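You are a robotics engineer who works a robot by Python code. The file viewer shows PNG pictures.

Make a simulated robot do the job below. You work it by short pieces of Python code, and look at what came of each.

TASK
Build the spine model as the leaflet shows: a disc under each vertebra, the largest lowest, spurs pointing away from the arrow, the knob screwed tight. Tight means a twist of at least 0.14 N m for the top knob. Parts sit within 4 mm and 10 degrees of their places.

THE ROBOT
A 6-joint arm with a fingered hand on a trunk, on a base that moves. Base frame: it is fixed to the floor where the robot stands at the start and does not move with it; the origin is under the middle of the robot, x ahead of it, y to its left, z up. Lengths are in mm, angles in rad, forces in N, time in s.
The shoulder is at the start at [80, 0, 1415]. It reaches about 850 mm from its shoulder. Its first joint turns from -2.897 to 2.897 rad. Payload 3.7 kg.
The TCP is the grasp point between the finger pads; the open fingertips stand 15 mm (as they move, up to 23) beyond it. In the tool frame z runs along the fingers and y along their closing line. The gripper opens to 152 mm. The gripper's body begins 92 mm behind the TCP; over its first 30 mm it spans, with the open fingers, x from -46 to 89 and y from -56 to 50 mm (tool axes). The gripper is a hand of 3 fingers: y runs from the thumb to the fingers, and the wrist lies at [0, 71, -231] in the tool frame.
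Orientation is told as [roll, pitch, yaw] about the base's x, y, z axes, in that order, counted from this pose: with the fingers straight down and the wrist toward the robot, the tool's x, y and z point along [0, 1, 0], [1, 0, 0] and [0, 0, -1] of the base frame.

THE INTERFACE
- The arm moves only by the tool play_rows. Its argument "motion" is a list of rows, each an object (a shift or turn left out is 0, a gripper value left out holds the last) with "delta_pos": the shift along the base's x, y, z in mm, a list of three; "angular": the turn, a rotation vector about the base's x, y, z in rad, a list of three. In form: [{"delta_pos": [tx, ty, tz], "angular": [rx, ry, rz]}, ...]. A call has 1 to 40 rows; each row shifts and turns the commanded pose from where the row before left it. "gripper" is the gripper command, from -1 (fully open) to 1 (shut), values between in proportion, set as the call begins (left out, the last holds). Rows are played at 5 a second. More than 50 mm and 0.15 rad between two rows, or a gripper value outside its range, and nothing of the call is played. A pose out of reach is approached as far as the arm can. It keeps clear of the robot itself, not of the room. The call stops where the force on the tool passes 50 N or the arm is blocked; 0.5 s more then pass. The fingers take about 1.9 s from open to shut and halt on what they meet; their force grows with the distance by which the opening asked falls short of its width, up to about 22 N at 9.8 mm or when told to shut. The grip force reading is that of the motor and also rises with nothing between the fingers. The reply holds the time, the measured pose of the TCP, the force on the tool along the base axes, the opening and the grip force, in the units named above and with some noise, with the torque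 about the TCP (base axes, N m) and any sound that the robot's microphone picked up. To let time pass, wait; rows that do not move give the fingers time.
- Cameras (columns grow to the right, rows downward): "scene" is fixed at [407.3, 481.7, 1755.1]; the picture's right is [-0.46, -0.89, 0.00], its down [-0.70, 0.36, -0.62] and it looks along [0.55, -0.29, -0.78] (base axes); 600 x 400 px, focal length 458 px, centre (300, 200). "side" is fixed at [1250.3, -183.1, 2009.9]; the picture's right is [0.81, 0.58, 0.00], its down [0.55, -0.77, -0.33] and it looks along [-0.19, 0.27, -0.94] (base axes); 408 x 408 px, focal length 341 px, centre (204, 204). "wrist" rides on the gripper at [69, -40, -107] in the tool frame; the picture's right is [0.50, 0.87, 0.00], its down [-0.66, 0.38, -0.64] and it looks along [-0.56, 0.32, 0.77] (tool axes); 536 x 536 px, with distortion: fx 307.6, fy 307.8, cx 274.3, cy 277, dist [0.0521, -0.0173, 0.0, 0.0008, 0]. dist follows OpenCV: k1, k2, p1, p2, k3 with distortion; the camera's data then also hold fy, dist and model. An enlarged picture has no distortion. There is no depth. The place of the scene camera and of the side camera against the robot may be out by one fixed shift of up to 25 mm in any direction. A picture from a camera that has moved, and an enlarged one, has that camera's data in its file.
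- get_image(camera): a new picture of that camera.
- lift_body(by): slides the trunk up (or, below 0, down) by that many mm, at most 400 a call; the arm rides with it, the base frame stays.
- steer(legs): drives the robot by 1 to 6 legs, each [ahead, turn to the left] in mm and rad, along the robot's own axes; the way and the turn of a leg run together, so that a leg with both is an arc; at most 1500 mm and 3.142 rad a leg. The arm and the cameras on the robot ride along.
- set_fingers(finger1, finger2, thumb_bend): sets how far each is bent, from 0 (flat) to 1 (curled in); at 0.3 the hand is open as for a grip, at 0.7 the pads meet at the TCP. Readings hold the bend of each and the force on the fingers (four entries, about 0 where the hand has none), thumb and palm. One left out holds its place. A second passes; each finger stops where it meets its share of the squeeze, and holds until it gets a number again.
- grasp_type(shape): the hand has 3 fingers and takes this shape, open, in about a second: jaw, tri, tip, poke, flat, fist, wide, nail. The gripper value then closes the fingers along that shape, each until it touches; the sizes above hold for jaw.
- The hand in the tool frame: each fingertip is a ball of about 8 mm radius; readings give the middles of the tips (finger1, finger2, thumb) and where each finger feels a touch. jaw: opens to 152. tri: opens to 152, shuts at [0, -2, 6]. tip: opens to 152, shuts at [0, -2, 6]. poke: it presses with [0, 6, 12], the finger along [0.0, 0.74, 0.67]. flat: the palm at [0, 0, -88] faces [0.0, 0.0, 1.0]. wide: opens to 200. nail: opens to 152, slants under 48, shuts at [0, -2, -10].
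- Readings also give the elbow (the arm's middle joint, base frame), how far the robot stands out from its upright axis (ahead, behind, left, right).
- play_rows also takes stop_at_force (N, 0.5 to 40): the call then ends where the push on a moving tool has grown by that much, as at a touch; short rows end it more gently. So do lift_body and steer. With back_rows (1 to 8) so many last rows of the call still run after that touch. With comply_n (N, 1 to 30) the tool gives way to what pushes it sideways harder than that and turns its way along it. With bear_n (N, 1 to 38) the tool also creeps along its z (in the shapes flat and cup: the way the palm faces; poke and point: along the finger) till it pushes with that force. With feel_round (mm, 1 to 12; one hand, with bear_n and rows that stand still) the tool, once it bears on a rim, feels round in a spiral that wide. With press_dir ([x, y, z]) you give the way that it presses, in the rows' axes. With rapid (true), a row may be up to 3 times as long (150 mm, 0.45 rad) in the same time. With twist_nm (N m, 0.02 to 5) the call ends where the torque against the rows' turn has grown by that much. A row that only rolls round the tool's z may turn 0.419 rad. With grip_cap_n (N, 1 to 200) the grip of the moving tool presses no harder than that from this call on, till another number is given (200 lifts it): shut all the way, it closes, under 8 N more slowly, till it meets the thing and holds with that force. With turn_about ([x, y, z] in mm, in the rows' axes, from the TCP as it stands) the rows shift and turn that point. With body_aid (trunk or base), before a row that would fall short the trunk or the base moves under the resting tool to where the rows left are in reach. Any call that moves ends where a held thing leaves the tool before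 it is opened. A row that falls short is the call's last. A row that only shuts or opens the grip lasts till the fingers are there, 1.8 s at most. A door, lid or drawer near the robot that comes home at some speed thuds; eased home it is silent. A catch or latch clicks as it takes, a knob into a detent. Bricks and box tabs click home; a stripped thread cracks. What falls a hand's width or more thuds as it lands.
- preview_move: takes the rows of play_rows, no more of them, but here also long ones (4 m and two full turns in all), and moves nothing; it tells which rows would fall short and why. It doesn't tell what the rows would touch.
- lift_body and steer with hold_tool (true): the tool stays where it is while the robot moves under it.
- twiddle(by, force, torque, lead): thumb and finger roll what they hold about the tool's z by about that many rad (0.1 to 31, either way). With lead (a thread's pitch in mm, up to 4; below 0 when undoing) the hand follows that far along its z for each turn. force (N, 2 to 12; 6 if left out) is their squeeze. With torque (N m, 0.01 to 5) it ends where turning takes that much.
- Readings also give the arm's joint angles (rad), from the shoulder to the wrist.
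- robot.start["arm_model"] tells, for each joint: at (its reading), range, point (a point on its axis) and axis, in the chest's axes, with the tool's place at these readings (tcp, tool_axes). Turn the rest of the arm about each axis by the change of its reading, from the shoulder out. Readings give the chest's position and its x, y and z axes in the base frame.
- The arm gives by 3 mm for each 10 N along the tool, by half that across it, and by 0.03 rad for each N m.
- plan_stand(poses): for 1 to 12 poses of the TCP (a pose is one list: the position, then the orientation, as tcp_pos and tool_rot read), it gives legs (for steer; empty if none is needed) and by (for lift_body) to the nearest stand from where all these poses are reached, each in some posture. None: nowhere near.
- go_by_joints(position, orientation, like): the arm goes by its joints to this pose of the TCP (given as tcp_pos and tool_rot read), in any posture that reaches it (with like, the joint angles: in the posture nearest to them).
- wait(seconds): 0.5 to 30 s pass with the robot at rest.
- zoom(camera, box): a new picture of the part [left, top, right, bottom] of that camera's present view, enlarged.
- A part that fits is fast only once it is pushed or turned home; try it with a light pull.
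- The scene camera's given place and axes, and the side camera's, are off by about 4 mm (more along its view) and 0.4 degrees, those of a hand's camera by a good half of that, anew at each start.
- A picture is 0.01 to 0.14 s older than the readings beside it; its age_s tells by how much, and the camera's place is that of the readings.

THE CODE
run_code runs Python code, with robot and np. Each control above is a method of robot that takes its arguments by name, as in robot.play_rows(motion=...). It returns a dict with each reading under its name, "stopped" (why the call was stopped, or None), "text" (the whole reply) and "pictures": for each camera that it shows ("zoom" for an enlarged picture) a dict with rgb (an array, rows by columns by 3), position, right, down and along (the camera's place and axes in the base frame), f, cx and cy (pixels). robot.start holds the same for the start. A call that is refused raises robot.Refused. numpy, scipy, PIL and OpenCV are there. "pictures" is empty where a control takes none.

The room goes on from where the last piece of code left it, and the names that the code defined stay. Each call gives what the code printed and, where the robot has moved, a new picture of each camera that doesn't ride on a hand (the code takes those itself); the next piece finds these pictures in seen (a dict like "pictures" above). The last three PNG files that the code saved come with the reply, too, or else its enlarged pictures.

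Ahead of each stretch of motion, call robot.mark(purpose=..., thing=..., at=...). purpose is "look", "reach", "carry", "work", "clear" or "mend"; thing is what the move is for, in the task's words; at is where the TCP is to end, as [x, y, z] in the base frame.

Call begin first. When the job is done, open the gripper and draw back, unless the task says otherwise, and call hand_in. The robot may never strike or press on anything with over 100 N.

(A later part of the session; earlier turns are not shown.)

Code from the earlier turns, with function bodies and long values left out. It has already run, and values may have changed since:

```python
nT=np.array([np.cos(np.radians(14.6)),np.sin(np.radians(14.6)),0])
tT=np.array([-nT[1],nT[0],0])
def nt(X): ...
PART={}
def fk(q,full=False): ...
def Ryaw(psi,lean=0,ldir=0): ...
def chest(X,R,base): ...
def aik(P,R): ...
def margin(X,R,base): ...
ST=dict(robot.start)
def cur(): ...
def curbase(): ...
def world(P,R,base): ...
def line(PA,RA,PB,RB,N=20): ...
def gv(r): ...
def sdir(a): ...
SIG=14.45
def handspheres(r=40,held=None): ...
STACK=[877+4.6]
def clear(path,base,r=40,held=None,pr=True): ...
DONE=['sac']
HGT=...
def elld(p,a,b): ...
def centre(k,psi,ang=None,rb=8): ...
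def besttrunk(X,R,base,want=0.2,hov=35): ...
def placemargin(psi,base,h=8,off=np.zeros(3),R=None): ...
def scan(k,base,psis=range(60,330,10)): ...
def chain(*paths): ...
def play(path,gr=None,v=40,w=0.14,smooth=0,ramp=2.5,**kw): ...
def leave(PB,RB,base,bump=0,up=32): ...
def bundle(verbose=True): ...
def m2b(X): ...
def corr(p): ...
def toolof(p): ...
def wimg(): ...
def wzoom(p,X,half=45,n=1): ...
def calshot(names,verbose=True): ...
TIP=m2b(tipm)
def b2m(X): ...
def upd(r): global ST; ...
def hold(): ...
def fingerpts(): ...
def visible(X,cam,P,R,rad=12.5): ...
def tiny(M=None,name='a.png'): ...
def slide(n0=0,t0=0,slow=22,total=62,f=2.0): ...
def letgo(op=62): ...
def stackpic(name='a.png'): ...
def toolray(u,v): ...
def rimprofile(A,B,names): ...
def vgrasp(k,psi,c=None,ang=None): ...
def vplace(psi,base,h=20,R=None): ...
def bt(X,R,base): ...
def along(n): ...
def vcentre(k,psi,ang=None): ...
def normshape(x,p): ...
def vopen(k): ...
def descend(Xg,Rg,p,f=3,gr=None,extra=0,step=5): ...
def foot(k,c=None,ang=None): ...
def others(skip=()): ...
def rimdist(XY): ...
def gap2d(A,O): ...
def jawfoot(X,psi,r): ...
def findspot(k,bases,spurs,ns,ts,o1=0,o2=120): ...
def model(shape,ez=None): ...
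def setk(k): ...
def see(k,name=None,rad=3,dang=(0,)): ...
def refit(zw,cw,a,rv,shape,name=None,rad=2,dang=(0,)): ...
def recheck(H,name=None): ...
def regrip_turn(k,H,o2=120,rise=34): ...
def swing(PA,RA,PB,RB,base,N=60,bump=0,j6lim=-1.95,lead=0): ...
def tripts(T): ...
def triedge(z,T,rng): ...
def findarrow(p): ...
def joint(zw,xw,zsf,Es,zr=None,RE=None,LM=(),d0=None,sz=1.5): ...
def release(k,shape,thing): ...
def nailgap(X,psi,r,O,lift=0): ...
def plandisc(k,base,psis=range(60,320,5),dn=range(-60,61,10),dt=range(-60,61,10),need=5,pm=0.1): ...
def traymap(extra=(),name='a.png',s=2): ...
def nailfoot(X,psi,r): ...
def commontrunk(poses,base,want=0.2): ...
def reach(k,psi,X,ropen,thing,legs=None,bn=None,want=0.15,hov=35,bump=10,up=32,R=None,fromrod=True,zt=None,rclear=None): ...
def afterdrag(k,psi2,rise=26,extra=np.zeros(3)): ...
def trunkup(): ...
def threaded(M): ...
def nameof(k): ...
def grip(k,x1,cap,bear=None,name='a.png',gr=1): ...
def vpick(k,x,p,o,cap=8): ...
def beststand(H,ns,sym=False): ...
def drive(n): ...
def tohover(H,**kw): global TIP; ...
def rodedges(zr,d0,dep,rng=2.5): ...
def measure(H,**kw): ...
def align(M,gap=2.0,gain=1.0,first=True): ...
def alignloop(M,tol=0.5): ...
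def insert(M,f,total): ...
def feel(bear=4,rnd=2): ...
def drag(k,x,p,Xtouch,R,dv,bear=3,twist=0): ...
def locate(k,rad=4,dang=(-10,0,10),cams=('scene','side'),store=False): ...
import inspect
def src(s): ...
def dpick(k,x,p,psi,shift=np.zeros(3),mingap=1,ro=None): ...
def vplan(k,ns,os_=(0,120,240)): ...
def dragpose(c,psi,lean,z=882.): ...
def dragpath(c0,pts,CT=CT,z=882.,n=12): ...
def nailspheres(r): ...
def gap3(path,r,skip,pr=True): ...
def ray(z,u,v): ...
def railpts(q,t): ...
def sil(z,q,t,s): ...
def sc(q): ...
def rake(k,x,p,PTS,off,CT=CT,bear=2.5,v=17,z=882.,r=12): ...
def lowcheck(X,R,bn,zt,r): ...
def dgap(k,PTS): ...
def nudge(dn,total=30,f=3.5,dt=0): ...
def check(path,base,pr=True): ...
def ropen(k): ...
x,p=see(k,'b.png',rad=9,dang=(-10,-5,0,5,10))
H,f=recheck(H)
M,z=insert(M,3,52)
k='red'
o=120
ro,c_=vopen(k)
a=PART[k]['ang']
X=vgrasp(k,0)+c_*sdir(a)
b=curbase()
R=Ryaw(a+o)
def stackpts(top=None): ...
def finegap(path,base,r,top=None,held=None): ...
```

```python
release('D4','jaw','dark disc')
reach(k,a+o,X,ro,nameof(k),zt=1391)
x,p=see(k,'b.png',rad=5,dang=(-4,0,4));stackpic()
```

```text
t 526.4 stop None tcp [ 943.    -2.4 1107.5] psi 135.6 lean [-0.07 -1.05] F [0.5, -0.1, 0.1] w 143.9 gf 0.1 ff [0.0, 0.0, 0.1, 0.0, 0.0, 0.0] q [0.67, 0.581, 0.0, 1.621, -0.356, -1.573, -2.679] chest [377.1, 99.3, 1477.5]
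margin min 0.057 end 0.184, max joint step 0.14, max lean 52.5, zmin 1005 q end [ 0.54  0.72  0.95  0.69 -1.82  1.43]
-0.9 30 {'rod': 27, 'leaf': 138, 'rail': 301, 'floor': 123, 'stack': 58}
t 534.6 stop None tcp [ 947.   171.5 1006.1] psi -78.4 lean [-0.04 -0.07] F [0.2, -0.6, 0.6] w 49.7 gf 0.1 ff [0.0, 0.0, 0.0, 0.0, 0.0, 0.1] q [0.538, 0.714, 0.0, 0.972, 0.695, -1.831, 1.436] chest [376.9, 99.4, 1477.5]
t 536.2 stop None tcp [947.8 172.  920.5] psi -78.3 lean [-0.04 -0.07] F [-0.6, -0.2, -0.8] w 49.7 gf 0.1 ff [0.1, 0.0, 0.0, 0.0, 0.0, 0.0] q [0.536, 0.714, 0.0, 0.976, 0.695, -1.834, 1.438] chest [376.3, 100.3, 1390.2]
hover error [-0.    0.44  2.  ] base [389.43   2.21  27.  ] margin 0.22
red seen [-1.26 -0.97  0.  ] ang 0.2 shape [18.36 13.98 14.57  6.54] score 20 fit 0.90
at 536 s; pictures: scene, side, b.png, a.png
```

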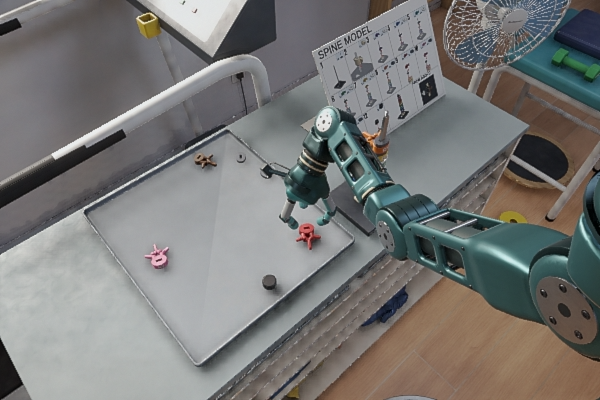

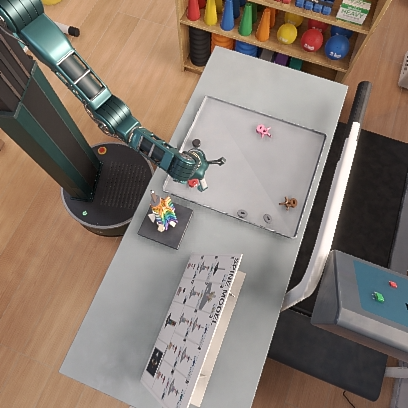

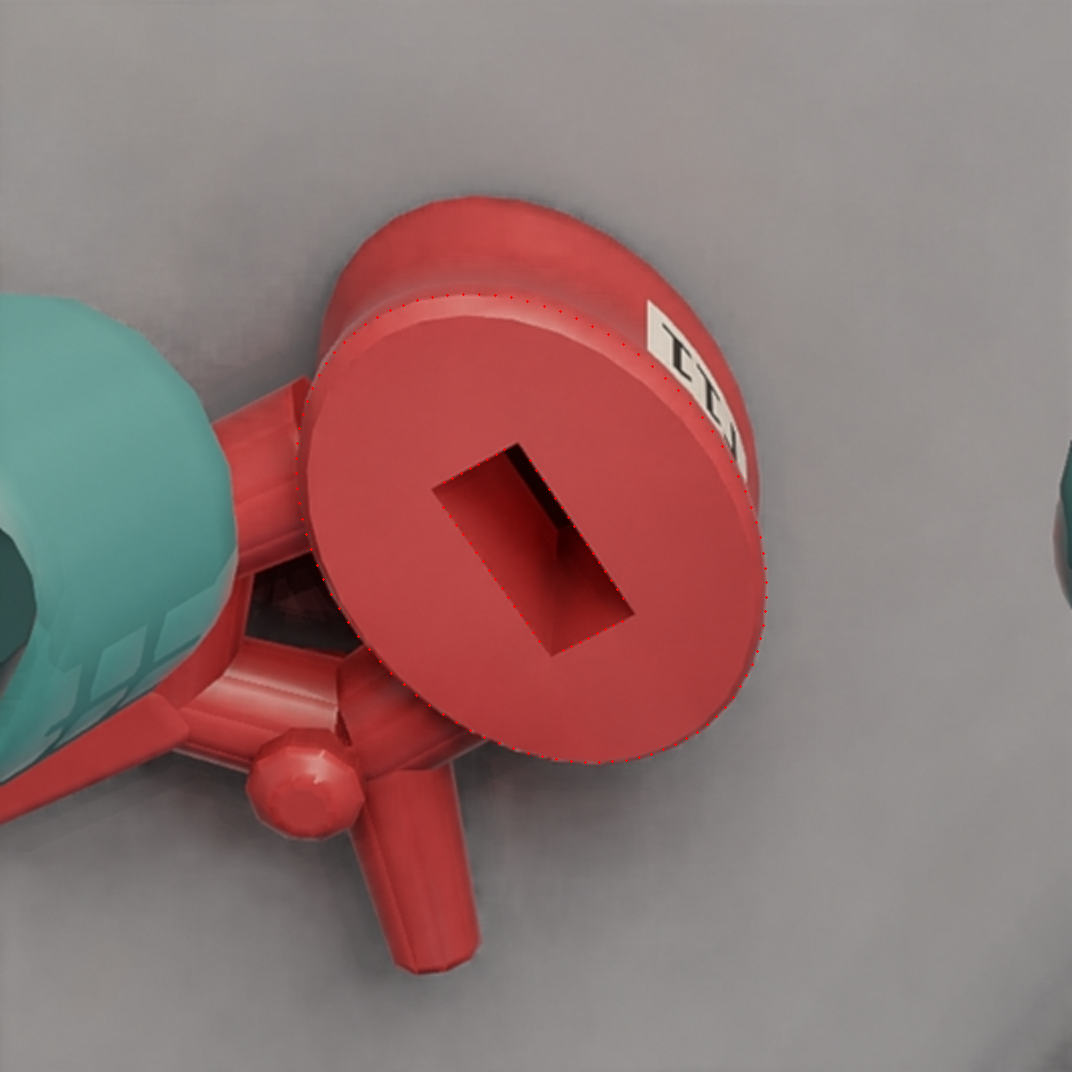

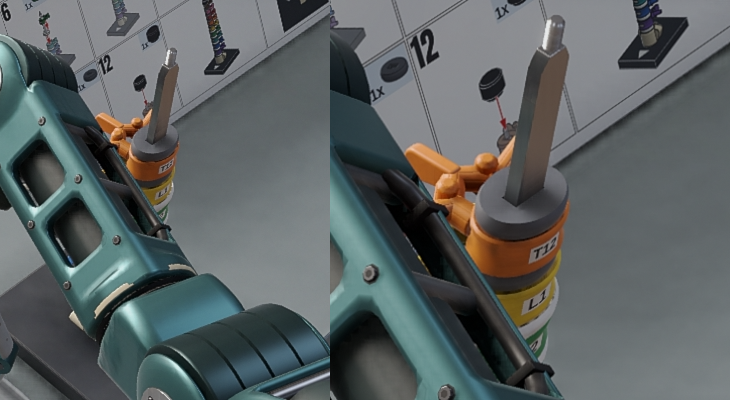

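```python
H=vpick(k,x,p,o);trunkup();H,f=recheck(H);hold();assert f>0.7
tohover(H);M=measure(H);tiny(M)
```

```text
margin 0.227
t 538.4 stop None tcp [947.2 171.3 882.5] psi -78.0 lean [ 0.1  -0.21] F [0.2, 0.3, 0.3] w 49.7 gf 0.1 ff [0.0, 0.1, 0.0, 0.1, 0.0, 0.0] q [0.539, 0.724, 0.0, 0.808, 0.677, -1.716, 1.33] chest [376.5, 100.3, 1390.3]
red seen [0.32 1.34 0.  ] ang -0.1 shape [18.33 13.95 14.6   6.54] score 20 fit 0.92
hand from part [-7.3  1.  16.3]
t 539.7 stop None tcp [947.3 171.3 882. ] psi -78.0 lean [ 0.09 -0.16] F [0.3, 0.9, 0.5] w 31.6 gf 5.8 ff [2.2, 4.8, 0.0, 0.0, 4.5, 0.1] q [0.539, 0.728, 0.0, 0.799, 0.677, -1.712, 1.326] chest [376.4, 100.3, 1390.3]
   w 31.6 ff [2.2, 4.8, 0.0, 0.0, 4.5, 0.1] tips [[16.3, 9.7, 5.5], [-19.6, 10.5, 6.2], [-0.1, -23.2, 6.0]] touch [[11.3, 5.6, 5.5], [-15.3, 6.9, 6.3], [-0.7, -17.7, 6.2]]
moved [ 5.27 -4.11  0.82] turned 1.0 tilt [-1.47 -0.27] fit 0.90 0.020 in hand [-1.17 -0.62  0.41]
slip [-0.08  0.04  0.4 ] [-0.35 -0.2  -0.4 ] fit 0.88 0.018
   w 31.2 ff [2.3, 4.8, 0.0, 0.1, 4.4, 0.0] tips [[16.3, 9.7, 5.5], [-19.2, 10.6, 5.2], [-0.1, -23.2, 6.0]] touch [[12.0, 6.1, 5.8], [-16.1, 6.8, 5.8], [-1.3, -19.1, 6.0]]
place psi 133 margin 0.22
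margin min 0.057 end 0.176, max joint step 0.11, max lean 47.7, zmin 968 q end [ 0.65  0.75  1.73 -0.43 -1.83 -2.76]
0.9 10 {'rod': 8, 'leaf': 129, 'rail': 308, 'floor': 66, 'stack': 34} 15
t 549.2 stop None tcp [ 940.    -3.3 1187.6] psi 133.0 lean [-1.5  -1.16] F [-0.3, 0.5, -0.1] w 31.8 gf 5.4 ff [1.8, 5.6, 0.1, 0.1, 6.3, 0.0] q [0.654, 0.707, 0.0, 1.728, -0.421, -1.789, -2.738] chest [376.6, 99.4, 1477.1]
err [ 0.57 -1.19  0.53]
fit 0.93 0.017 slip [-0.06  0.71  0.26] rodpts 42 marks ['pink', 'brown']
wrist bottom [-1.29 -1.33  7.54] yaw err -0.1 tilt [-0.43 -1.05] | cam [-0.09 -2.1  -2.42] rms 0.99 sd [0.18 0.49 1.22]
both (77) bottom [-0.97 -0.83 10.23] yaw err -0.1 tilt [-0.69 -0.95] | cam [ 0.55 -1.13  0.58] rms 0.77 sd [0.09 0.1  0.11]
   arrow [-2.15 -0.16]
at 549 s; pictures: scene, side, a.png
```

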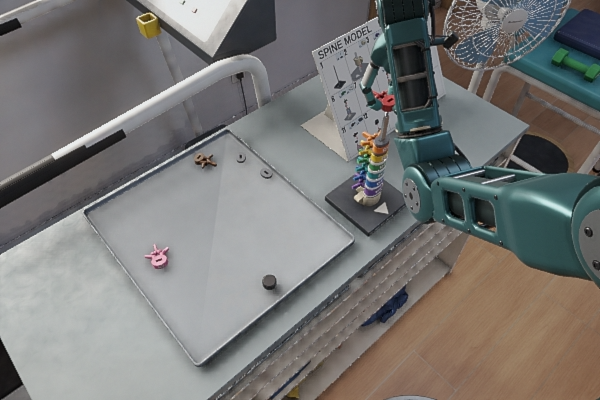

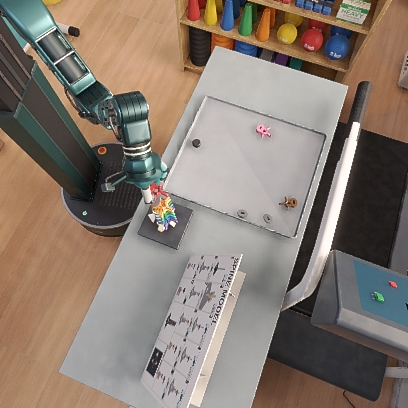

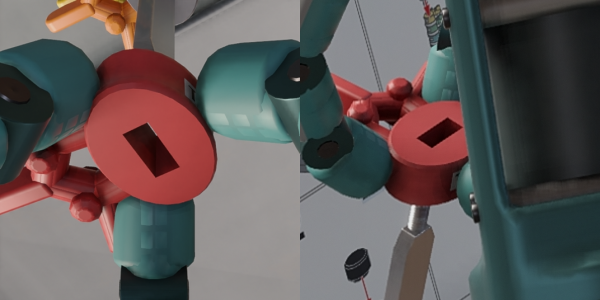

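```python
M,z=insert(M,4,81);print('expected',TIP[2]-STACK[0])
```

```text
fit 0.92 0.020 slip [ 0.04  0.01 -0.03] rodpts 46 marks ['pink', 'brown']
wrist bottom [-0.18  0.4  -0.53] yaw err -0.2 tilt [-0.09 -0.33] | cam [-0.35 -3.11 -2.07] rms 1.01 sd [0.16 0.44 1.09]
both (76) bottom [-0.04  0.62  2.  ] yaw err -0.3 tilt [-0.35 -0.22] | cam [ 0.09 -2.46  0.67] rms 0.79 sd [0.09 0.11 0.11]
   arrow [-2.03  2.04]
t 556.0 stop stopped in row 24: the force on the tool changed by as much as was asked; the commanded pose now lies on the row's line, as far along as the tool got tcp [ 941.9   -2.4 1098.3] psi 133.2 lean [-0.98 -0.13] F [0.4, 0.9, 1.8] w 31.1 gf 6.3 ff [3.2, 5.2, 0.1, 0.0, 5.4, 0.1] q [0.656, 0.578, 0.0, 1.592, -0.405, -1.567, -2.637] chest [376.6, 100.0, 1477.1]
went down 81.9
   w 31.1 ff [3.2, 5.2, 0.1, 0.0, 5.4, 0.1] tips [[17.8, 10.0, 5.4], [-18.0, 11.0, 5.4], [0.3, -22.4, 5.8]] touch [[12.7, 6.0, 5.5], [-14.8, 7.2, 6.0], [-0.6, -16.9, 5.5]]
underside now 79.9 below the tip
expected 76.87021484017487
at 556 s; pictures: scene, side, a.png
```

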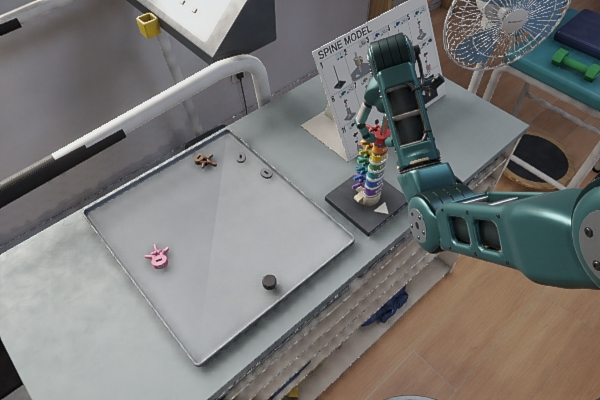

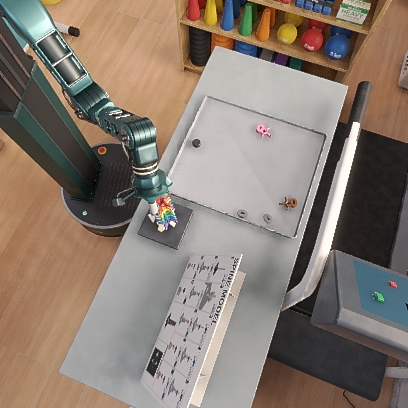

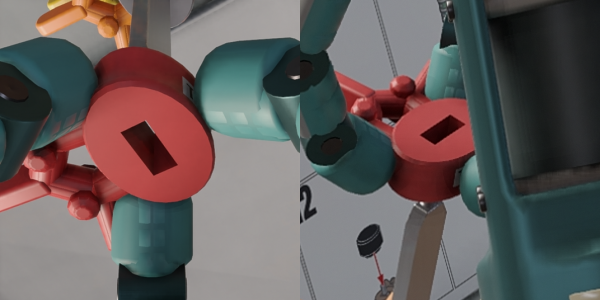

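```python
DONE.append('red');k='D3';locate(k);c0=m2b(PART[k]['c']);b=curbase();CTd=np.array([0,5.,-10.])
for zt in(1176,1146):
  bn=(*b[:3],zt)
  for PTS in([(0,0,160,22),(-50,35,135,12),(-105,70,108,3)],[(0,0,150,26),(-50,35,125,14),(-115,70,100,3)],[(0,0,165,20),(-15,22,158,18),(-60,50,135,10),(-110,70,110,3)]):
    pth=dragpath(c0,PTS,CTd);check(pth,bn);gap3(pth,9.7,[k]);print(round(clear(pth,bn,12,pr=False)['stack']),round(clear(pth,bn,12,pr=False)['leaf']),dgap(k,PTS),[round(float(margin(*q,bn)[0]),2) for q in pth[::4]])
  cc=c0-107*nT+70*tT;print([(ps,round(margin(np.r_[cc[:2],864],Ryaw(ps),bn)[0],2)) for ps in(150,160,165,170,175)])
DONE.pop();tiny()
```

```text
D3 scene moved [0.09 0.02] turned 0.3 score 20
D3 side moved [-0.08 -0.05] turned -0.3 score 16
margin min 0.155 end 0.216, max joint step 0.04, max lean 22.0, zmin 872 q end [ 0.19  1.1   0.78 -0.77 -1.77 -1.81]
{'parts': 55.5, 'rim': 1.0, 'floor': 7.5}
86 110 (np.float64(57.3), np.float64(6.3)) [0.22, 0.21, 0.18, 0.16, 0.16, 0.19]
margin min 0.004 end 0.147, max joint step 0.06, max lean 26.0, zmin 872 q end [ 0.19  1.11  0.77 -0.79 -1.86 -1.71]
{'parts': 56.3, 'rim': 3.7, 'floor': 7.5}
89 122 (np.float64(57.3), np.float64(6.3)) [0.15, 0.09, 0.04, 0.01, 0.06, 0.15]
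margin min 0.225 end 0.225, max joint step 0.04, max lean 20.0, zmin 872 q end [ 0.19  1.06  0.86 -0.77 -1.78 -1.87]
{'parts': 52.7, 'rim': 0.4, 'floor': 7.5}
85 106 (np.float64(57.3), np.float64(6.3)) [0.23, 0.25, 0.26, 0.27, 0.25, 0.23, 0.23, 0.24, 0.26]
[(150, np.float64(0.45)), (160, np.float64(0.33)), (165, np.float64(0.25)), (170, np.float64(0.16)), (175, np.float64(0.08))]
margin min 0.185 end 0.185, max joint step 0.04, max lean 22.0, zmin 872 q end [ 0.19  1.14  0.81 -0.78 -1.82 -1.86]
{'parts': 55.5, 'rim': 1.0, 'floor': 7.5}
86 110 (np.float64(57.3), np.float64(6.3)) [0.27, 0.25, 0.22, 0.2, 0.19, 0.22]
margin min 0.045 end 0.096, max joint step 0.05, max lean 26.0, zmin 872 q end [ 0.19  1.14  0.81 -0.8  -1.91 -1.76]
{'parts': 56.3, 'rim': 3.7, 'floor': 7.5}
89 122 (np.float64(57.3), np.float64(6.3)) [0.2, 0.14, 0.08, 0.05, 0.1, 0.18]
margin min 0.174 end 0.174, max joint step 0.04, max lean 20.0, zmin 872 q end [ 0.19  1.1   0.9  -0.78 -1.83 -1.92]
{'parts': 52.7, 'rim': 0.4, 'floor': 7.5}
85 106 (np.float64(57.3), np.float64(6.3)) [0.28, 0.29, 0.31, 0.31, 0.3, 0.27, 0.27, 0.28, 0.21]
[(150, np.float64(0.39)), (160, np.float64(0.3)), (165, np.float64(0.23)), (170, np.float64(0.15)), (175, np.float64(0.07))]
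at 556 s; pictures: a.png
```

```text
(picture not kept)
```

```python
def release2(k,shape,thing,wider=5.5):
    P,R=cur();robot.mark(purpose='clear',thing=thing,at=np.round(np.r_[P[:2],TIP[2]+32]).tolist())
    upd(robot.play_rows(motion=[dict(delta_pos=[0,0,0])],gripper=gv(8+ST['grip_width']/2+wider-2)));hold();assert max(ST['finger forces'])<1.0
    DONE.append(k);STACK[0]+=HGT[k];P,R=cur()
    r=play(line(P,R,np.r_[P[:2],TIP[2]+32],R,10),v=30,ramp=2);assert r['stopped'] is None
    if shape:upd(robot.grasp_type(shape=shape))
PTS=[(0,0,156,24),(-14,22,152,21),(-60,52,131,12),(-112,70,107,3)];zt=1156;bn=(*curbase()[:3],zt)
DONE.append('red');pth=dragpath(c0+1.5*tT,PTS,CTd);print(check(pth,bn));gap3(pth,9.7,[k]);DONE.pop();P0,R0_=pth[0];Ph=P0-8*nT+5*tT
lowcheck(Ph,R0_,bn,zt,10);assert check(pth,bn,False)>0.1
release2('red','nail','red vertebra',7)
reach(k,156,Ph,9.7,'dark disc',zt=zt,hov=35,R=R0_)
x,p=see(k,'b.png',rad=5,dang=(-4,0,4));stackpic();hold()
```

```text
margin min 0.163 end 0.163, max joint step 0.04, max lean 24.0, zmin 872 q end [ 0.19  1.1   0.87 -0.79 -1.84 -1.86]
0.16271002458676587
{'parts': 57.1, 'rim': 2.9, 'floor': 7.5}
down {'rod': 165, 'leaf': 121, 'rail': 185, 'floor': 27, 'stack': 121}
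   w 41.2 ff [0.0, 0.3, 0.0, 0.1, 0.1, 0.0] tips [[22.7, 12.9, 4.8], [-22.4, 13.0, 5.5], [-0.6, -27.7, 5.0]] touch None
t 558.8 stop None tcp [ 942.4   -1.3 1193.6] psi 133.1 lean [-0.93 -0.01] F [0.7, -0.4, -0.3] w 40.9 gf 0.0 ff [0.0, 0.0, 0.0, 0.1, 0.1, 0.0] q [0.654, 0.735, 0.0, 1.695, -0.417, -1.806, -2.742] chest [376.9, 99.8, 1477.2]
margin min 0.200 end 0.382, max joint step 0.01, max lean 24.0, zmin 1193 q end [ 0.27  1.04  0.95 -0.64 -1.06 -2.5 ]
0 10 {'rod': 17, 'leaf': 144, 'rail': 282, 'floor': 312, 'stack': 70}
t 562.2 stop None tcp [1143.4  183.4 1232.1] psi 155.8 lean [ -9.89 -22.06] F [0.0, 0.2, -0.6] w 88.5 gf 0.0 ff [0.0, 0.0, 0.0, 0.1, 0.0, 0.0] q [0.272, 1.028, 0.0, 0.995, -0.632, -1.082, -2.51] chest [377.0, 100.0, 1477.2]
t 566.5 stop None tcp [1143.8  181.8  910.4] psi 155.9 lean [ -9.79 -22.11] F [0.0, 0.3, -0.2] w 4.8 gf 0.1 ff [0.1, 0.1, 0.0, 0.0, 0.0, 0.0] q [0.274, 1.026, 0.0, 0.995, -0.632, -1.08, -2.508] chest [377.7, 100.8, 1156.3]
hover error [-3.49 -0.57  0.5 ] base [390.91   2.34  27.  ] margin 0.34
D3 seen [-0.59 -0.1   0.  ] ang -0.4 shape [17.19 13.04 14.58  6.56] score 18 fit 0.99
   w 4.8 ff [0.1, 0.1, 0.0, 0.0, 0.0, 0.0] tips [[9.3, 4.8, -10.9], [-8.7, 4.7, -10.0], [0.2, -10.5, -9.7]] touch None
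at 566 s; pictures: scene, side, b.png, a.png
```

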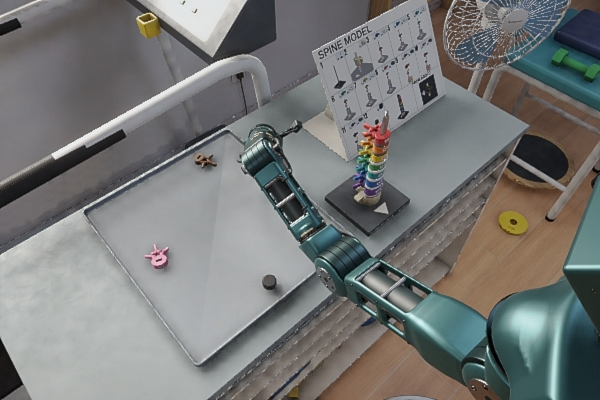

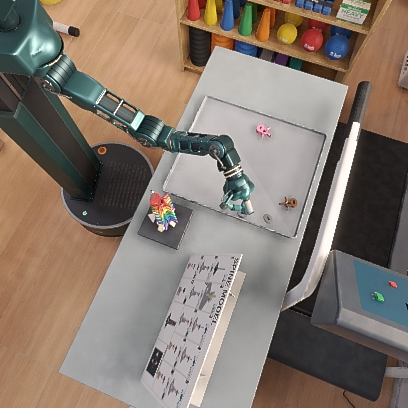

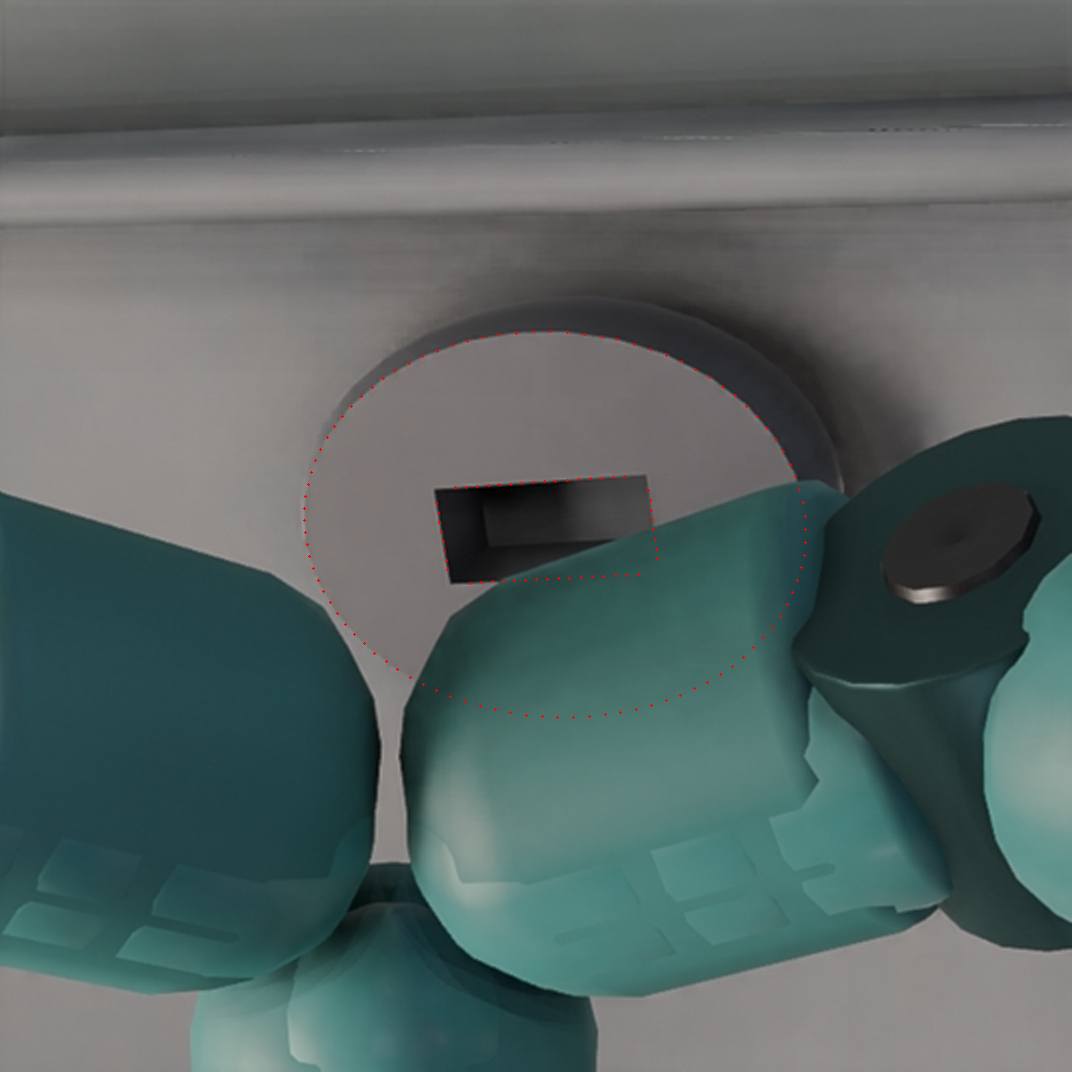

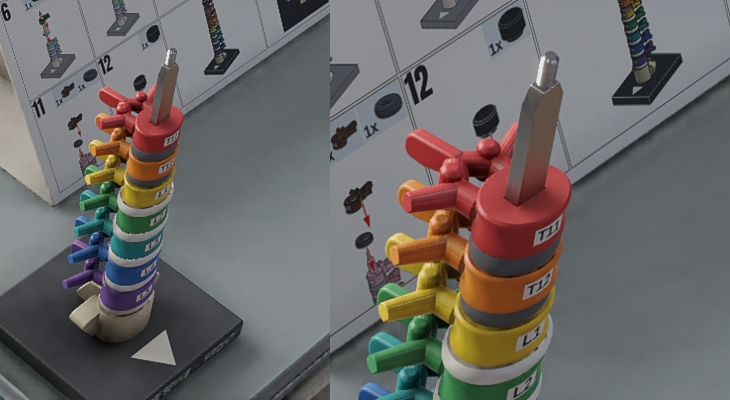

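```python
rake(k,x,p,PTS,1.2*tT,CT=CTd,v=16,r=9.7)
PART[k]['c']=PART[k]['c']-3*nT+2*tT;PART[k]['ang']+=8
afterdrag(k,160);x,p=see(k,'b.png',rad=9,dang=(-10,-5,0,5,10,15,20));print(nt(b2m(x[:3])),x[3]);tiny()
```

```text
margin min 0.156 end 0.156, max joint step 0.04, max lean 24.0, zmin 872 q end [ 0.19  1.09  0.89 -0.79 -1.85 -1.86]
{'parts': 57.7, 'rim': 2.7, 'floor': 7.5}
t 569.1 stop stopped in row 10: the force on the tool changed by as much as was asked; the commanded pose now lies on the row's line, as far along as the tool got tcp [1155.3  179.8  875.6] psi 156.3 lean [ -9.59 -22.01] F [0.4, -0.4, 1.1] w 4.1 gf 0.0 ff [0.0, 0.0, 0.0, 0.1, 0.1, 0.1] q [0.283, 1.038, 0.0, 0.834, -0.672, -0.955, -2.419] chest [377.8, 101.0, 1156.2]
   w 4.1 ff [0.0, 0.0, 0.0, 0.1, 0.1, 0.1] tips [[9.3, 4.8, -10.9], [-8.7, 4.7, -10.0], [0.2, -10.5, -9.7]] touch None
touch at [-0.47  0.64  0.7 ]
t 572.2 stop None tcp [1022.8  215.8  871. ] psi 107.1 lean [-2.85 -1.06] F [0.1, 0.5, 2.3] w 4.0 gf 0.0 ff [0.2, 2.8, 0.0, 0.1, 0.1, 0.0] q [0.188, 1.084, 0.0, 0.888, -0.789, -1.85, -1.862] chest [377.3, 100.8, 1156.3]
   w 4.0 ff [0.2, 2.8, 0.0, 0.1, 0.1, 0.0] tips [[9.3, 4.8, -10.9], [-8.9, 5.0, -8.9], [0.2, -10.5, -9.7]] touch [None, [-9.3, 6.0, -1.1], None]
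tips went [-112.63   68.41   -1.98] 13 rows
margin min 0.132 end 0.277, max joint step 0.02, max lean 3.0, zmin 876 q end [ 0.27  0.95  1.31 -0.34 -1.64 -2.73]
t 575.1 stop None tcp [1025.3  218.8  896. ] psi 160.1 lean [ 0.14 -0.29] F [0.6, 0.0, -0.5] w 38.2 gf 0.1 ff [0.0, 0.0, 0.0, 0.1, 0.0, 0.0] q [0.265, 0.946, 0.0, 1.321, -0.344, -1.639, -2.723] chest [377.8, 100.9, 1156.2]
D3 seen [-4.05  3.45  0.  ] ang -3.5 shape [17.21 13.03 14.59  6.56] score 24 fit 0.98
[1046.24  -28.76  868.04] -115.86833747752259
at 575 s; pictures: scene, side, b.png, a.png
```

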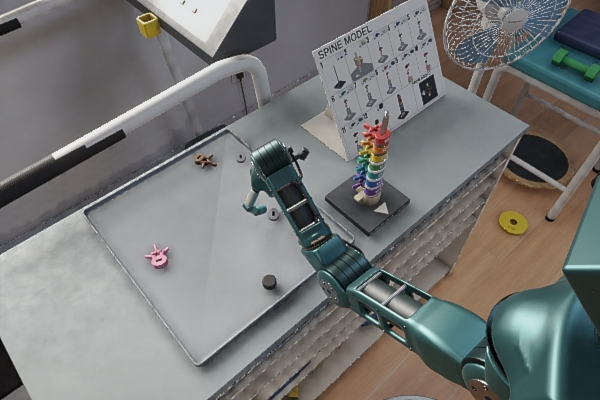

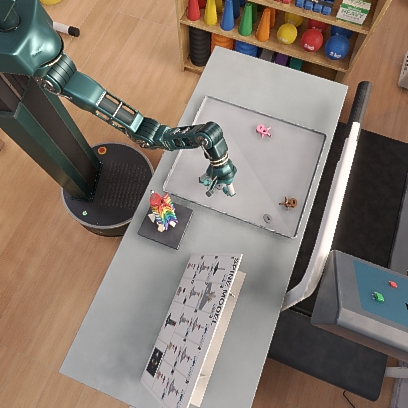

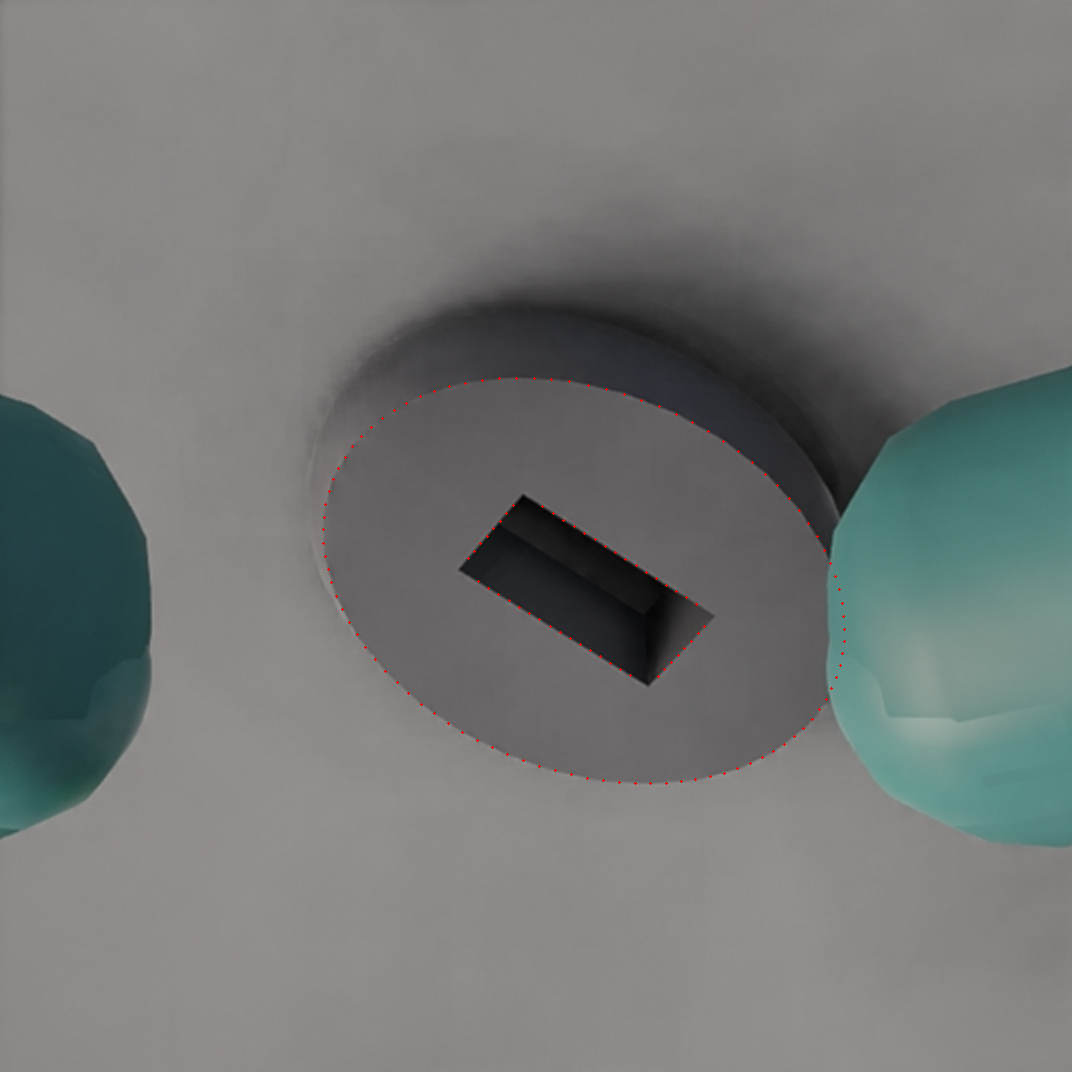

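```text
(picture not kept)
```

```python
H=dpick(k,x,p,166);trunkup();H,f=recheck(H);hold();assert f>0.8
tohover(H,sym=True,top=15);M=measure(H);tiny(M)
```

```text
gap 58.0 margin 0.21
t 577.7 stop stopped in row 9: the force on the tool changed by as much as was asked; the commanded pose now lies on the row's line, as far along as the tool got tcp [1022.1  223.7  862.9] psi 165.8 lean [-0.07  0.19] F [0.5, 0.6, 0.6] w 38.4 gf 0.1 ff [0.2, 0.0, 0.0, 0.1, 0.0, 0.1] q [0.267, 0.883, 0.0, 1.323, -0.284, -1.562, -2.784] chest [377.6, 100.9, 1156.2]
   w 38.4 ff [0.2, 0.0, 0.0, 0.1, 0.0, 0.1] tips [[23.8, 13.5, -10.2], [-23.7, 13.4, -10.0], [0.3, -27.8, -10.2]] touch None
D3 seen [-1.16  1.36  0.  ] ang -0.1 shape [17.28 13.06 14.65  6.59] score 25 fit 1.00
t 578.8 stop None tcp [1022.4  223.7  862.7] psi 165.8 lean [-0.07  0.19] F [0.1, 0.4, 2.4] w 28.4 gf 5.2 ff [5.0, 5.4, 0.1, 0.0, 1.6, 0.1] q [0.267, 0.88, 0.0, 1.325, -0.284, -1.562, -2.784] chest [377.4, 100.9, 1156.2]
   w 28.4 ff [5.0, 5.4, 0.1, 0.0, 1.6, 0.1] tips [[19.7, 11.0, -10.4], [-19.4, 11.7, -11.2], [0.1, -21.6, -11.6]] touch [[13.4, 9.3, -8.3], [-14.1, 11.1, -5.3], [-0.3, -14.7, -10.7]]
moved [1.09 1.93 0.36] turned -0.2 tilt [-0.52  0.14] fit 0.97 0.015 in hand [-0.55  3.19 -9.01]
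   w 28.4 ff [4.0, 4.0, 0.0, 0.0, 1.6, 0.0] tips [[19.7, 11.0, -10.4], [-19.4, 11.7, -11.2], [0.1, -21.6, -11.6]] touch [[12.4, 8.9, -10.5], [-11.6, 11.4, -7.9], [0.5, -15.2, -10.7]]
slip [ 0.29 -0.25 -0.6 ] [0.15 0.52 0.13] fit 0.93 0.020
slip [-0.04  0.34  0.25] [ 0.32 -0.55  0.04] fit 0.96 0.013
   w 28.3 ff [3.1, 3.2, 0.1, 0.0, 1.9, 0.0] tips [[19.7, 11.0, -10.4], [-19.4, 11.7, -11.2], [0.1, -21.0, -10.5]] touch [[13.0, 9.3, -11.7], [-13.5, 9.9, -8.9], [0.2, -14.7, -10.7]]
place psi 117 margin 0.19
margin min 0.153 end 0.153, max joint step 0.00, max lean 0.7, zmin 1183 q end [ 0.65  0.75  1.61 -0.55 -1.85 -2.51]
0 10 {'rod': 2, 'leaf': 210, 'rail': 355, 'floor': 299, 'stack': 57} 21
t 587.2 stop None tcp [ 942.3   -4.7 1167.2] psi 116.8 lean [0.72 0.23] F [0.2, -0.4, 0.2] w 28.0 gf 5.1 ff [3.7, 3.4, 0.1, 0.0, 1.7, 0.0] q [0.646, 0.728, 0.0, 1.597, -0.546, -1.824, -2.491] chest [378.7, 100.9, 1478.5]
err [ 0.33 -0.05 -0.78]
fit 0.94 0.013 slip [ 0.02 -0.33  0.13] rodpts 48 marks ['D2', 'pink', 'brown']
wrist bottom [-2.14 -0.86  5.42] yaw err 0.2 tilt [0.49 0.45] | cam [-1.01 -2.31 -2.01] rms 0.92 sd [0.23 0.37 0.99]
both (79) bottom [-1.45 -0.19  7.55] yaw err 0.2 tilt [0.34 0.56] | cam [-0.03 -1.36  0.54] rms 0.75 sd [0.07 0.08 0.09]
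   arrow [-1.51  1.45]
at 587 s; pictures: scene, side, a.png
```

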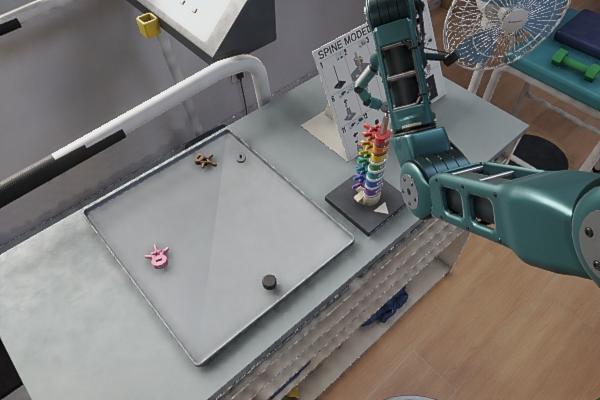

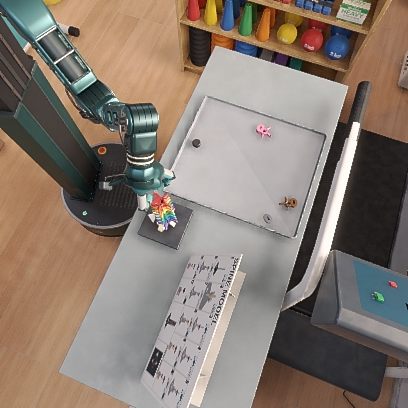

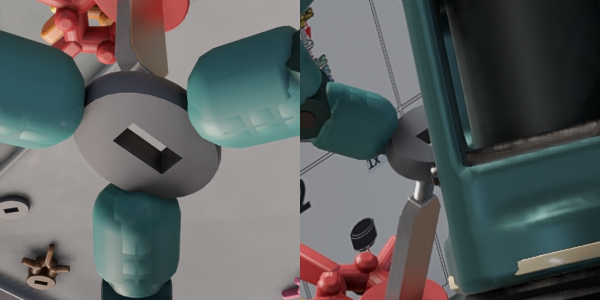

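```python
M,z=insert(M,3,31);vplan('pink',(440,470,490,510,530),(120,240));locate('pink');tiny(M)
```

```text
fit 0.94 0.014 slip [ 0.01 -0.03 -0.04] rodpts 48 marks ['D2', 'pink', 'brown']
wrist bottom [-1.26 -1.48  0.6 ] yaw err 0.0 tilt [0.51 0.68] | cam [-0.54 -2.96 -2.25] rms 0.97 sd [0.23 0.37 1.04]
both (68) bottom [-0.46 -0.69  2.78] yaw err 0.0 tilt [0.34 0.79] | cam [ 0.56 -1.87  0.4 ] rms 0.79 sd [0.07 0.09 0.1 ]
   arrow [-1.49  1.21]
t 591.6 stop None tcp [ 942.8   -4.8 1130.1] psi 116.8 lean [0.72 0.23] F [-0.5, -0.2, -0.2] w 28.3 gf 4.7 ff [3.7, 3.4, 0.1, 0.0, 2.1, 0.0] q [0.646, 0.67, 0.0, 1.546, -0.536, -1.733, -2.435] chest [378.6, 100.9, 1478.5]
went down 31.9
   w 28.3 ff [3.7, 3.4, 0.1, 0.0, 2.1, 0.0] tips [[19.6, 11.0, -10.7], [-19.4, 11.7, -11.2], [0.2, -21.3, -10.9]] touch [[12.8, 8.7, -10.3], [-12.5, 9.5, -9.8], [-0.6, -14.6, -9.9]]
underside now 29.1 below the tip
pink ro 31.9 gap 203 rim 29
o 120 psi 117:  440: -0.27@1156/0.13 470: 0.03@1156/0.09 490: 0.09@1236/0.06 510: 0.13@1296/0.03 530: 0.14@1336/0.01
o 240 psi 237:  440: 0.31@1256/-0.24 470: 0.34@1336/-0.30 490: 0.36@1376/-0.34 510: 0.36@1416/-0.37 530: 0.38@1436/-0.41
pink scene moved [ 0.07 -0.04] turned 0.0 score 27
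pink side moved [-0.07 -0.06] turned -0.1 score 19
at 592 s; pictures: scene, side, a.png
```

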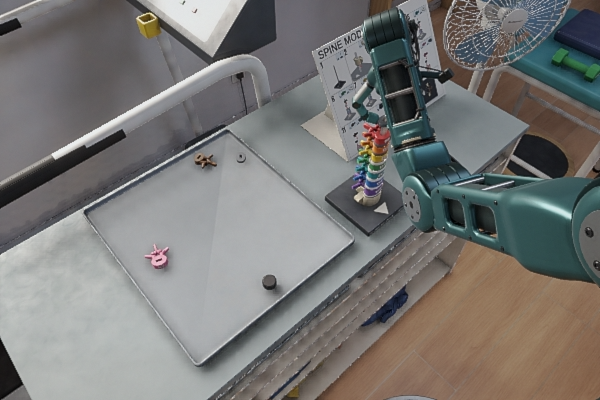

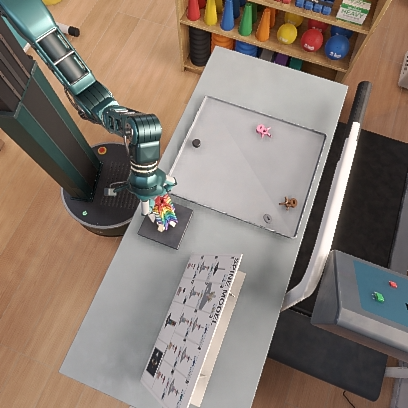

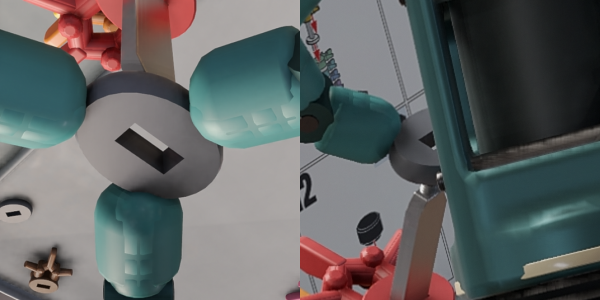

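```python
k='pink';o=120;ro,c_=vopen(k);a=PART[k]['ang'];X=vgrasp(k,0)+c_*sdir(a)
bn=along(525)[1];print([(z_,round(margin(X,Ryaw(a+o),(*bn[:3],z_))[0],3),round(margin(X+[0,0,35],Ryaw(a+o),(*bn[:3],z_))[0],3)) for z_ in(1336,1326,1316,1296)])
zt=1320;lowcheck(X,Ryaw(a+o),bn,zt,ro)
release('D3','jaw','dark disc');L,bn=along(525)
reach(k,a+o,X,ro,nameof(k),legs=[[float(L),0]],bn=bn,zt=zt)
x,p=see(k,'b.png',rad=5,dang=(-4,0,4));stackpic()
```

```text
[(1336, np.float64(0.157), np.float64(0.15)), (1326, np.float64(0.194), np.float64(0.123)), (1316, np.float64(0.194), np.float64(0.097)), (1296, np.float64(0.136), np.float64(0.049))]
down {'rod': 335, 'leaf': 459, 'rail': 225, 'floor': 37, 'stack': 315}
t 592.5 stop None tcp [ 942.8   -4.9 1130.3] psi 116.8 lean [0.72 0.23] F [0.8, -0.3, 0.0] w 144.6 gf 0.0 ff [0.0, 0.0, 0.0, 0.1, 0.0, 0.1] q [0.646, 0.67, 0.0, 1.546, -0.536, -1.733, -2.435] chest [378.6, 100.9, 1478.5]
margin min 0.107 end 0.107, max joint step 0.01, max lean 0.8, zmin 1077 q end [-0.27  0.88  0.9  -0.71 -1.9  -1.5 ]
0 10 {'rod': 23, 'leaf': 219, 'rail': 351, 'floor': 195, 'stack': 54}
drive {'rod': 364, 'leaf': 459, 'rail': 258, 'floor': 196, 'stack': 324}
t 596.4 stop None tcp [ 884.7  443.7 1076.6] psi 116.8 lean [-0.08 -0.23] F [0.1, 1.5, 0.3] w 48.4 gf 0.1 ff [0.0, 0.0, 0.0, 0.1, 0.0, 0.0] q [-0.272, 0.88, 0.0, 0.899, -0.717, -1.904, -1.494] chest [378.5, 101.2, 1478.5]
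base [530.17  32.72  27.1 ] None
t 600.6 stop None tcp [1007.5  508.2  919. ] psi 117.0 lean [-0.05 -0.15] F [-0.1, -0.2, -0.3] w 48.4 gf 0.0 ff [0.0, 0.0, 0.0, 0.1, 0.0, 0.1] q [-0.272, 0.878, 0.0, 0.906, -0.717, -1.908, -1.497] chest [503.0, 162.6, 1319.2]
hover error [-1.8   3.38  0.5 ] base [527.74  30.56  27.1 ] margin 0.19
pink seen [-0.25 -0.21  0.  ] ang 0.2 shape [17.36 13.43 14.57  6.53] score 33 fit 0.94
at 601 s; pictures: scene, side, b.png, a.png
```

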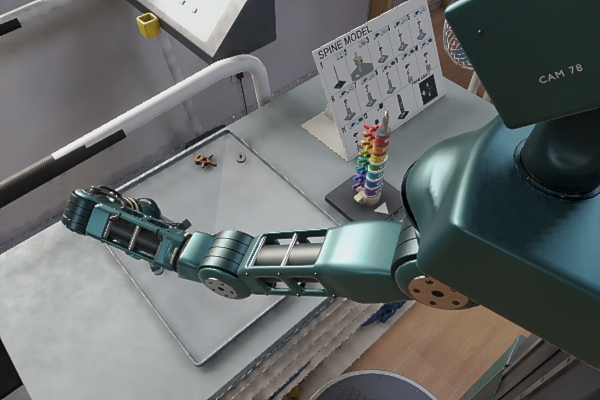

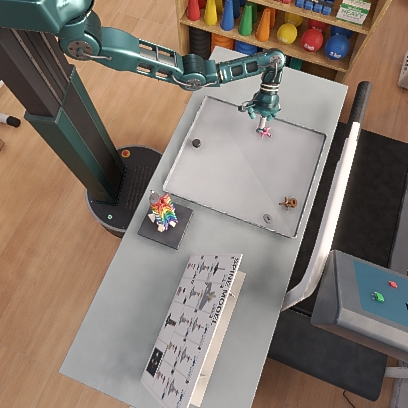

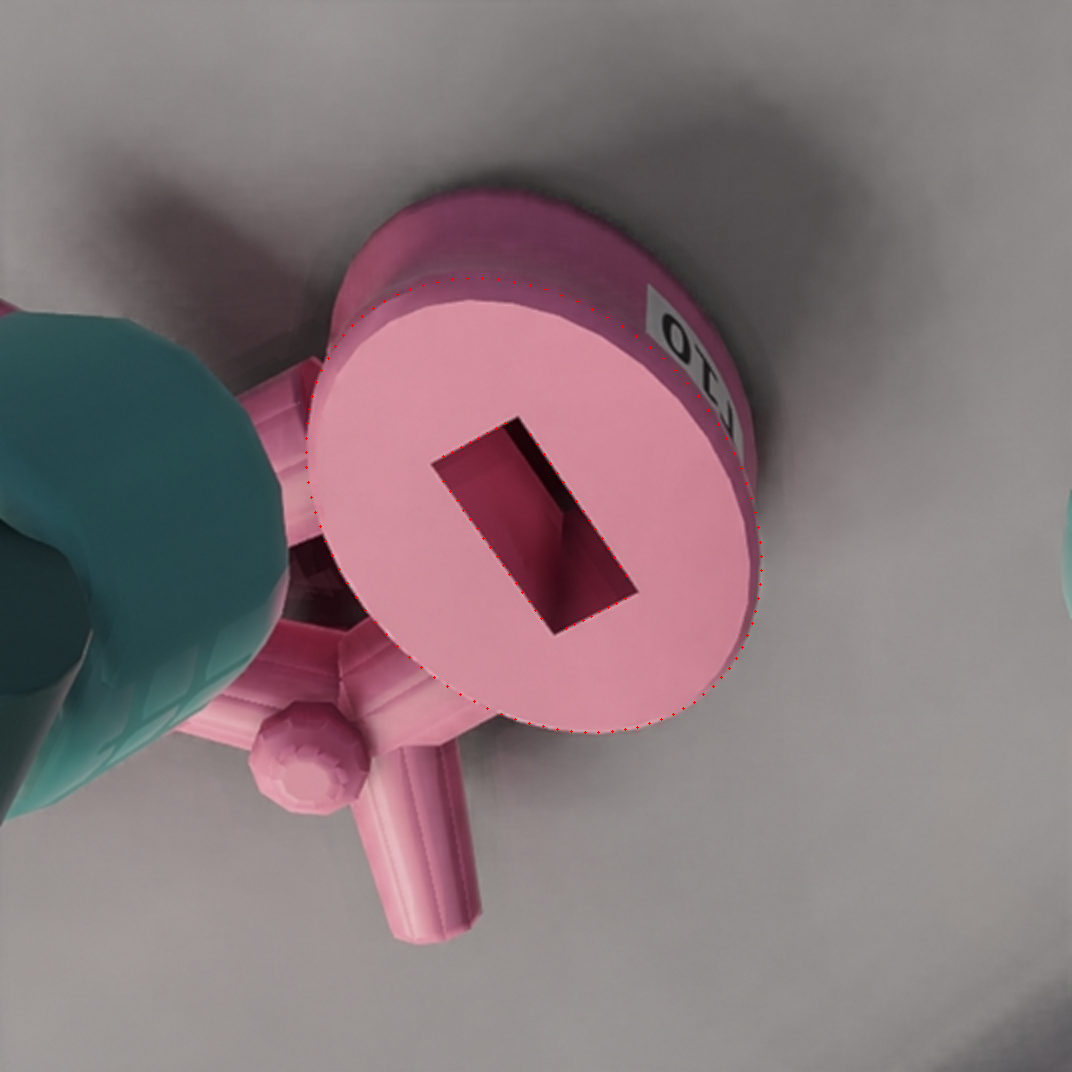

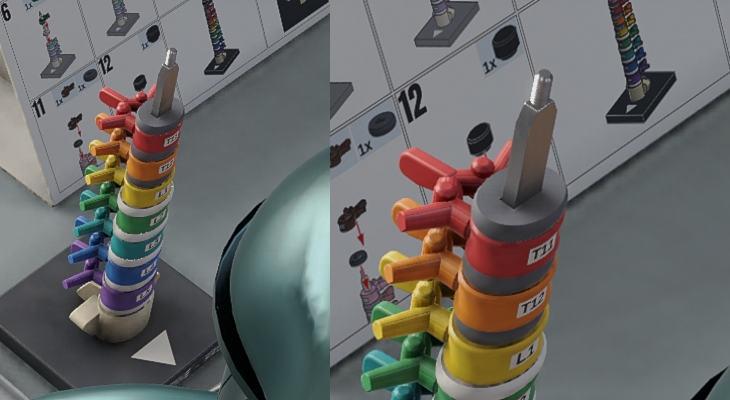

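```python
s_=inspect.getsource(vpick).replace('gr=gv(12)','gr=gv(9.3)');exec(s_,globals())
H=vpick(k,x,p,o);trunkup();H,f=recheck(H);hold();assert f>0.7
drive(385)
tohover(H);M=measure(H);tiny(M)
```

```text
margin 0.192
t 602.7 stop None tcp [1009.3  506.1  880.5] psi 117.4 lean [-0.13 -0.  ] F [-0.3, 0.5, 1.1] w 48.4 gf 0.1 ff [0.0, 0.0, 0.1, 0.0, 0.0, 0.0] q [-0.267, 0.869, 0.0, 0.777, -0.691, -1.796, -1.419] chest [503.1, 162.6, 1319.3]
pink seen [1.92 0.42 0.  ] ang -0.1 shape [17.44 13.46 14.6   6.57] score 33 fit 0.95
hand from part [-7.9 -0.1 14.9]
t 604.2 stop None tcp [1009.3  506.4  880.7] psi 117.5 lean [-0.13 -0.  ] F [0.3, 0.4, 0.3] w 30.3 gf 0.1 ff [0.0, 0.0, 0.0, 0.0, 0.8, 0.0] q [-0.267, 0.869, 0.0, 0.777, -0.691, -1.796, -1.419] chest [503.0, 162.6, 1319.3]
   w 30.3 ff [0.0, 0.0, 0.0, 0.0, 0.8, 0.0] tips [[12.8, 7.9, 5.8], [-25.1, 14.0, 5.4], [0.0, -24.9, 6.4]] touch [None, None, [-0.8, -25.5, 13.8]]
moved [-1.07  3.37 -0.61] turned -3.7 tilt [ 0.5  -0.55] fit 0.94 0.018 in hand [-7.38 -0.67  1.84]
slip [-4.24 -1.63  1.49] [-4.07  4.64 -1.18] fit 0.94 0.022
   w 28.0 ff [5.1, 7.4, 0.0, 0.0, 6.9, 0.0] tips [[7.6, 4.9, 4.7], [-24.4, 14.2, 5.0], [-0.4, -22.4, 6.0]] touch [[3.1, 2.4, 6.0], [-19.9, 10.1, 5.1], [-1.9, -18.0, 6.0]]
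base [388.82   1.44  27.  ] None
place psi 137 margin 0.23
margin min 0.199 end 0.199, max joint step 0.02, max lean 5.9, zmin 1039 q end [ 0.7   0.69  1.86 -0.31 -1.81 -2.79]
0 10 {'rod': 7, 'leaf': 200, 'rail': 314, 'floor': 135, 'stack': 47} 30
t 612.8 stop None tcp [ 932.    -8.8 1187.2] psi 137.0 lean [-0.08 -5.96] F [-1.1, 0.0, -1.4] w 27.4 gf 5.8 ff [3.1, 5.7, 0.1, 0.0, 5.2, 0.0] q [0.703, 0.642, 0.0, 1.845, -0.311, -1.752, -2.773] chest [375.1, 99.6, 1477.7]
err [ 1.11 -0.1  -0.59]
fit 0.97 0.023 slip [ 0.28 -0.16 -0.15] rodpts 41 marks ['brown']
wrist bottom [-0.82 -2.53  6.63] yaw err -0.5 tilt [ 0.72 -1.21] | cam [-0.11 -3.3  -1.48] rms 1.00 sd [0.22 0.51 1.21]
both (67) bottom [ 0.76 -0.45  8.24] yaw err -0.2 tilt [ 0.53 -1.23] | cam [ 1.77 -0.69  1.11] rms 0.85 sd [0.08 0.14 0.13]
   arrow [-2.1   1.04]
at 613 s; pictures: scene, side, a.png
```

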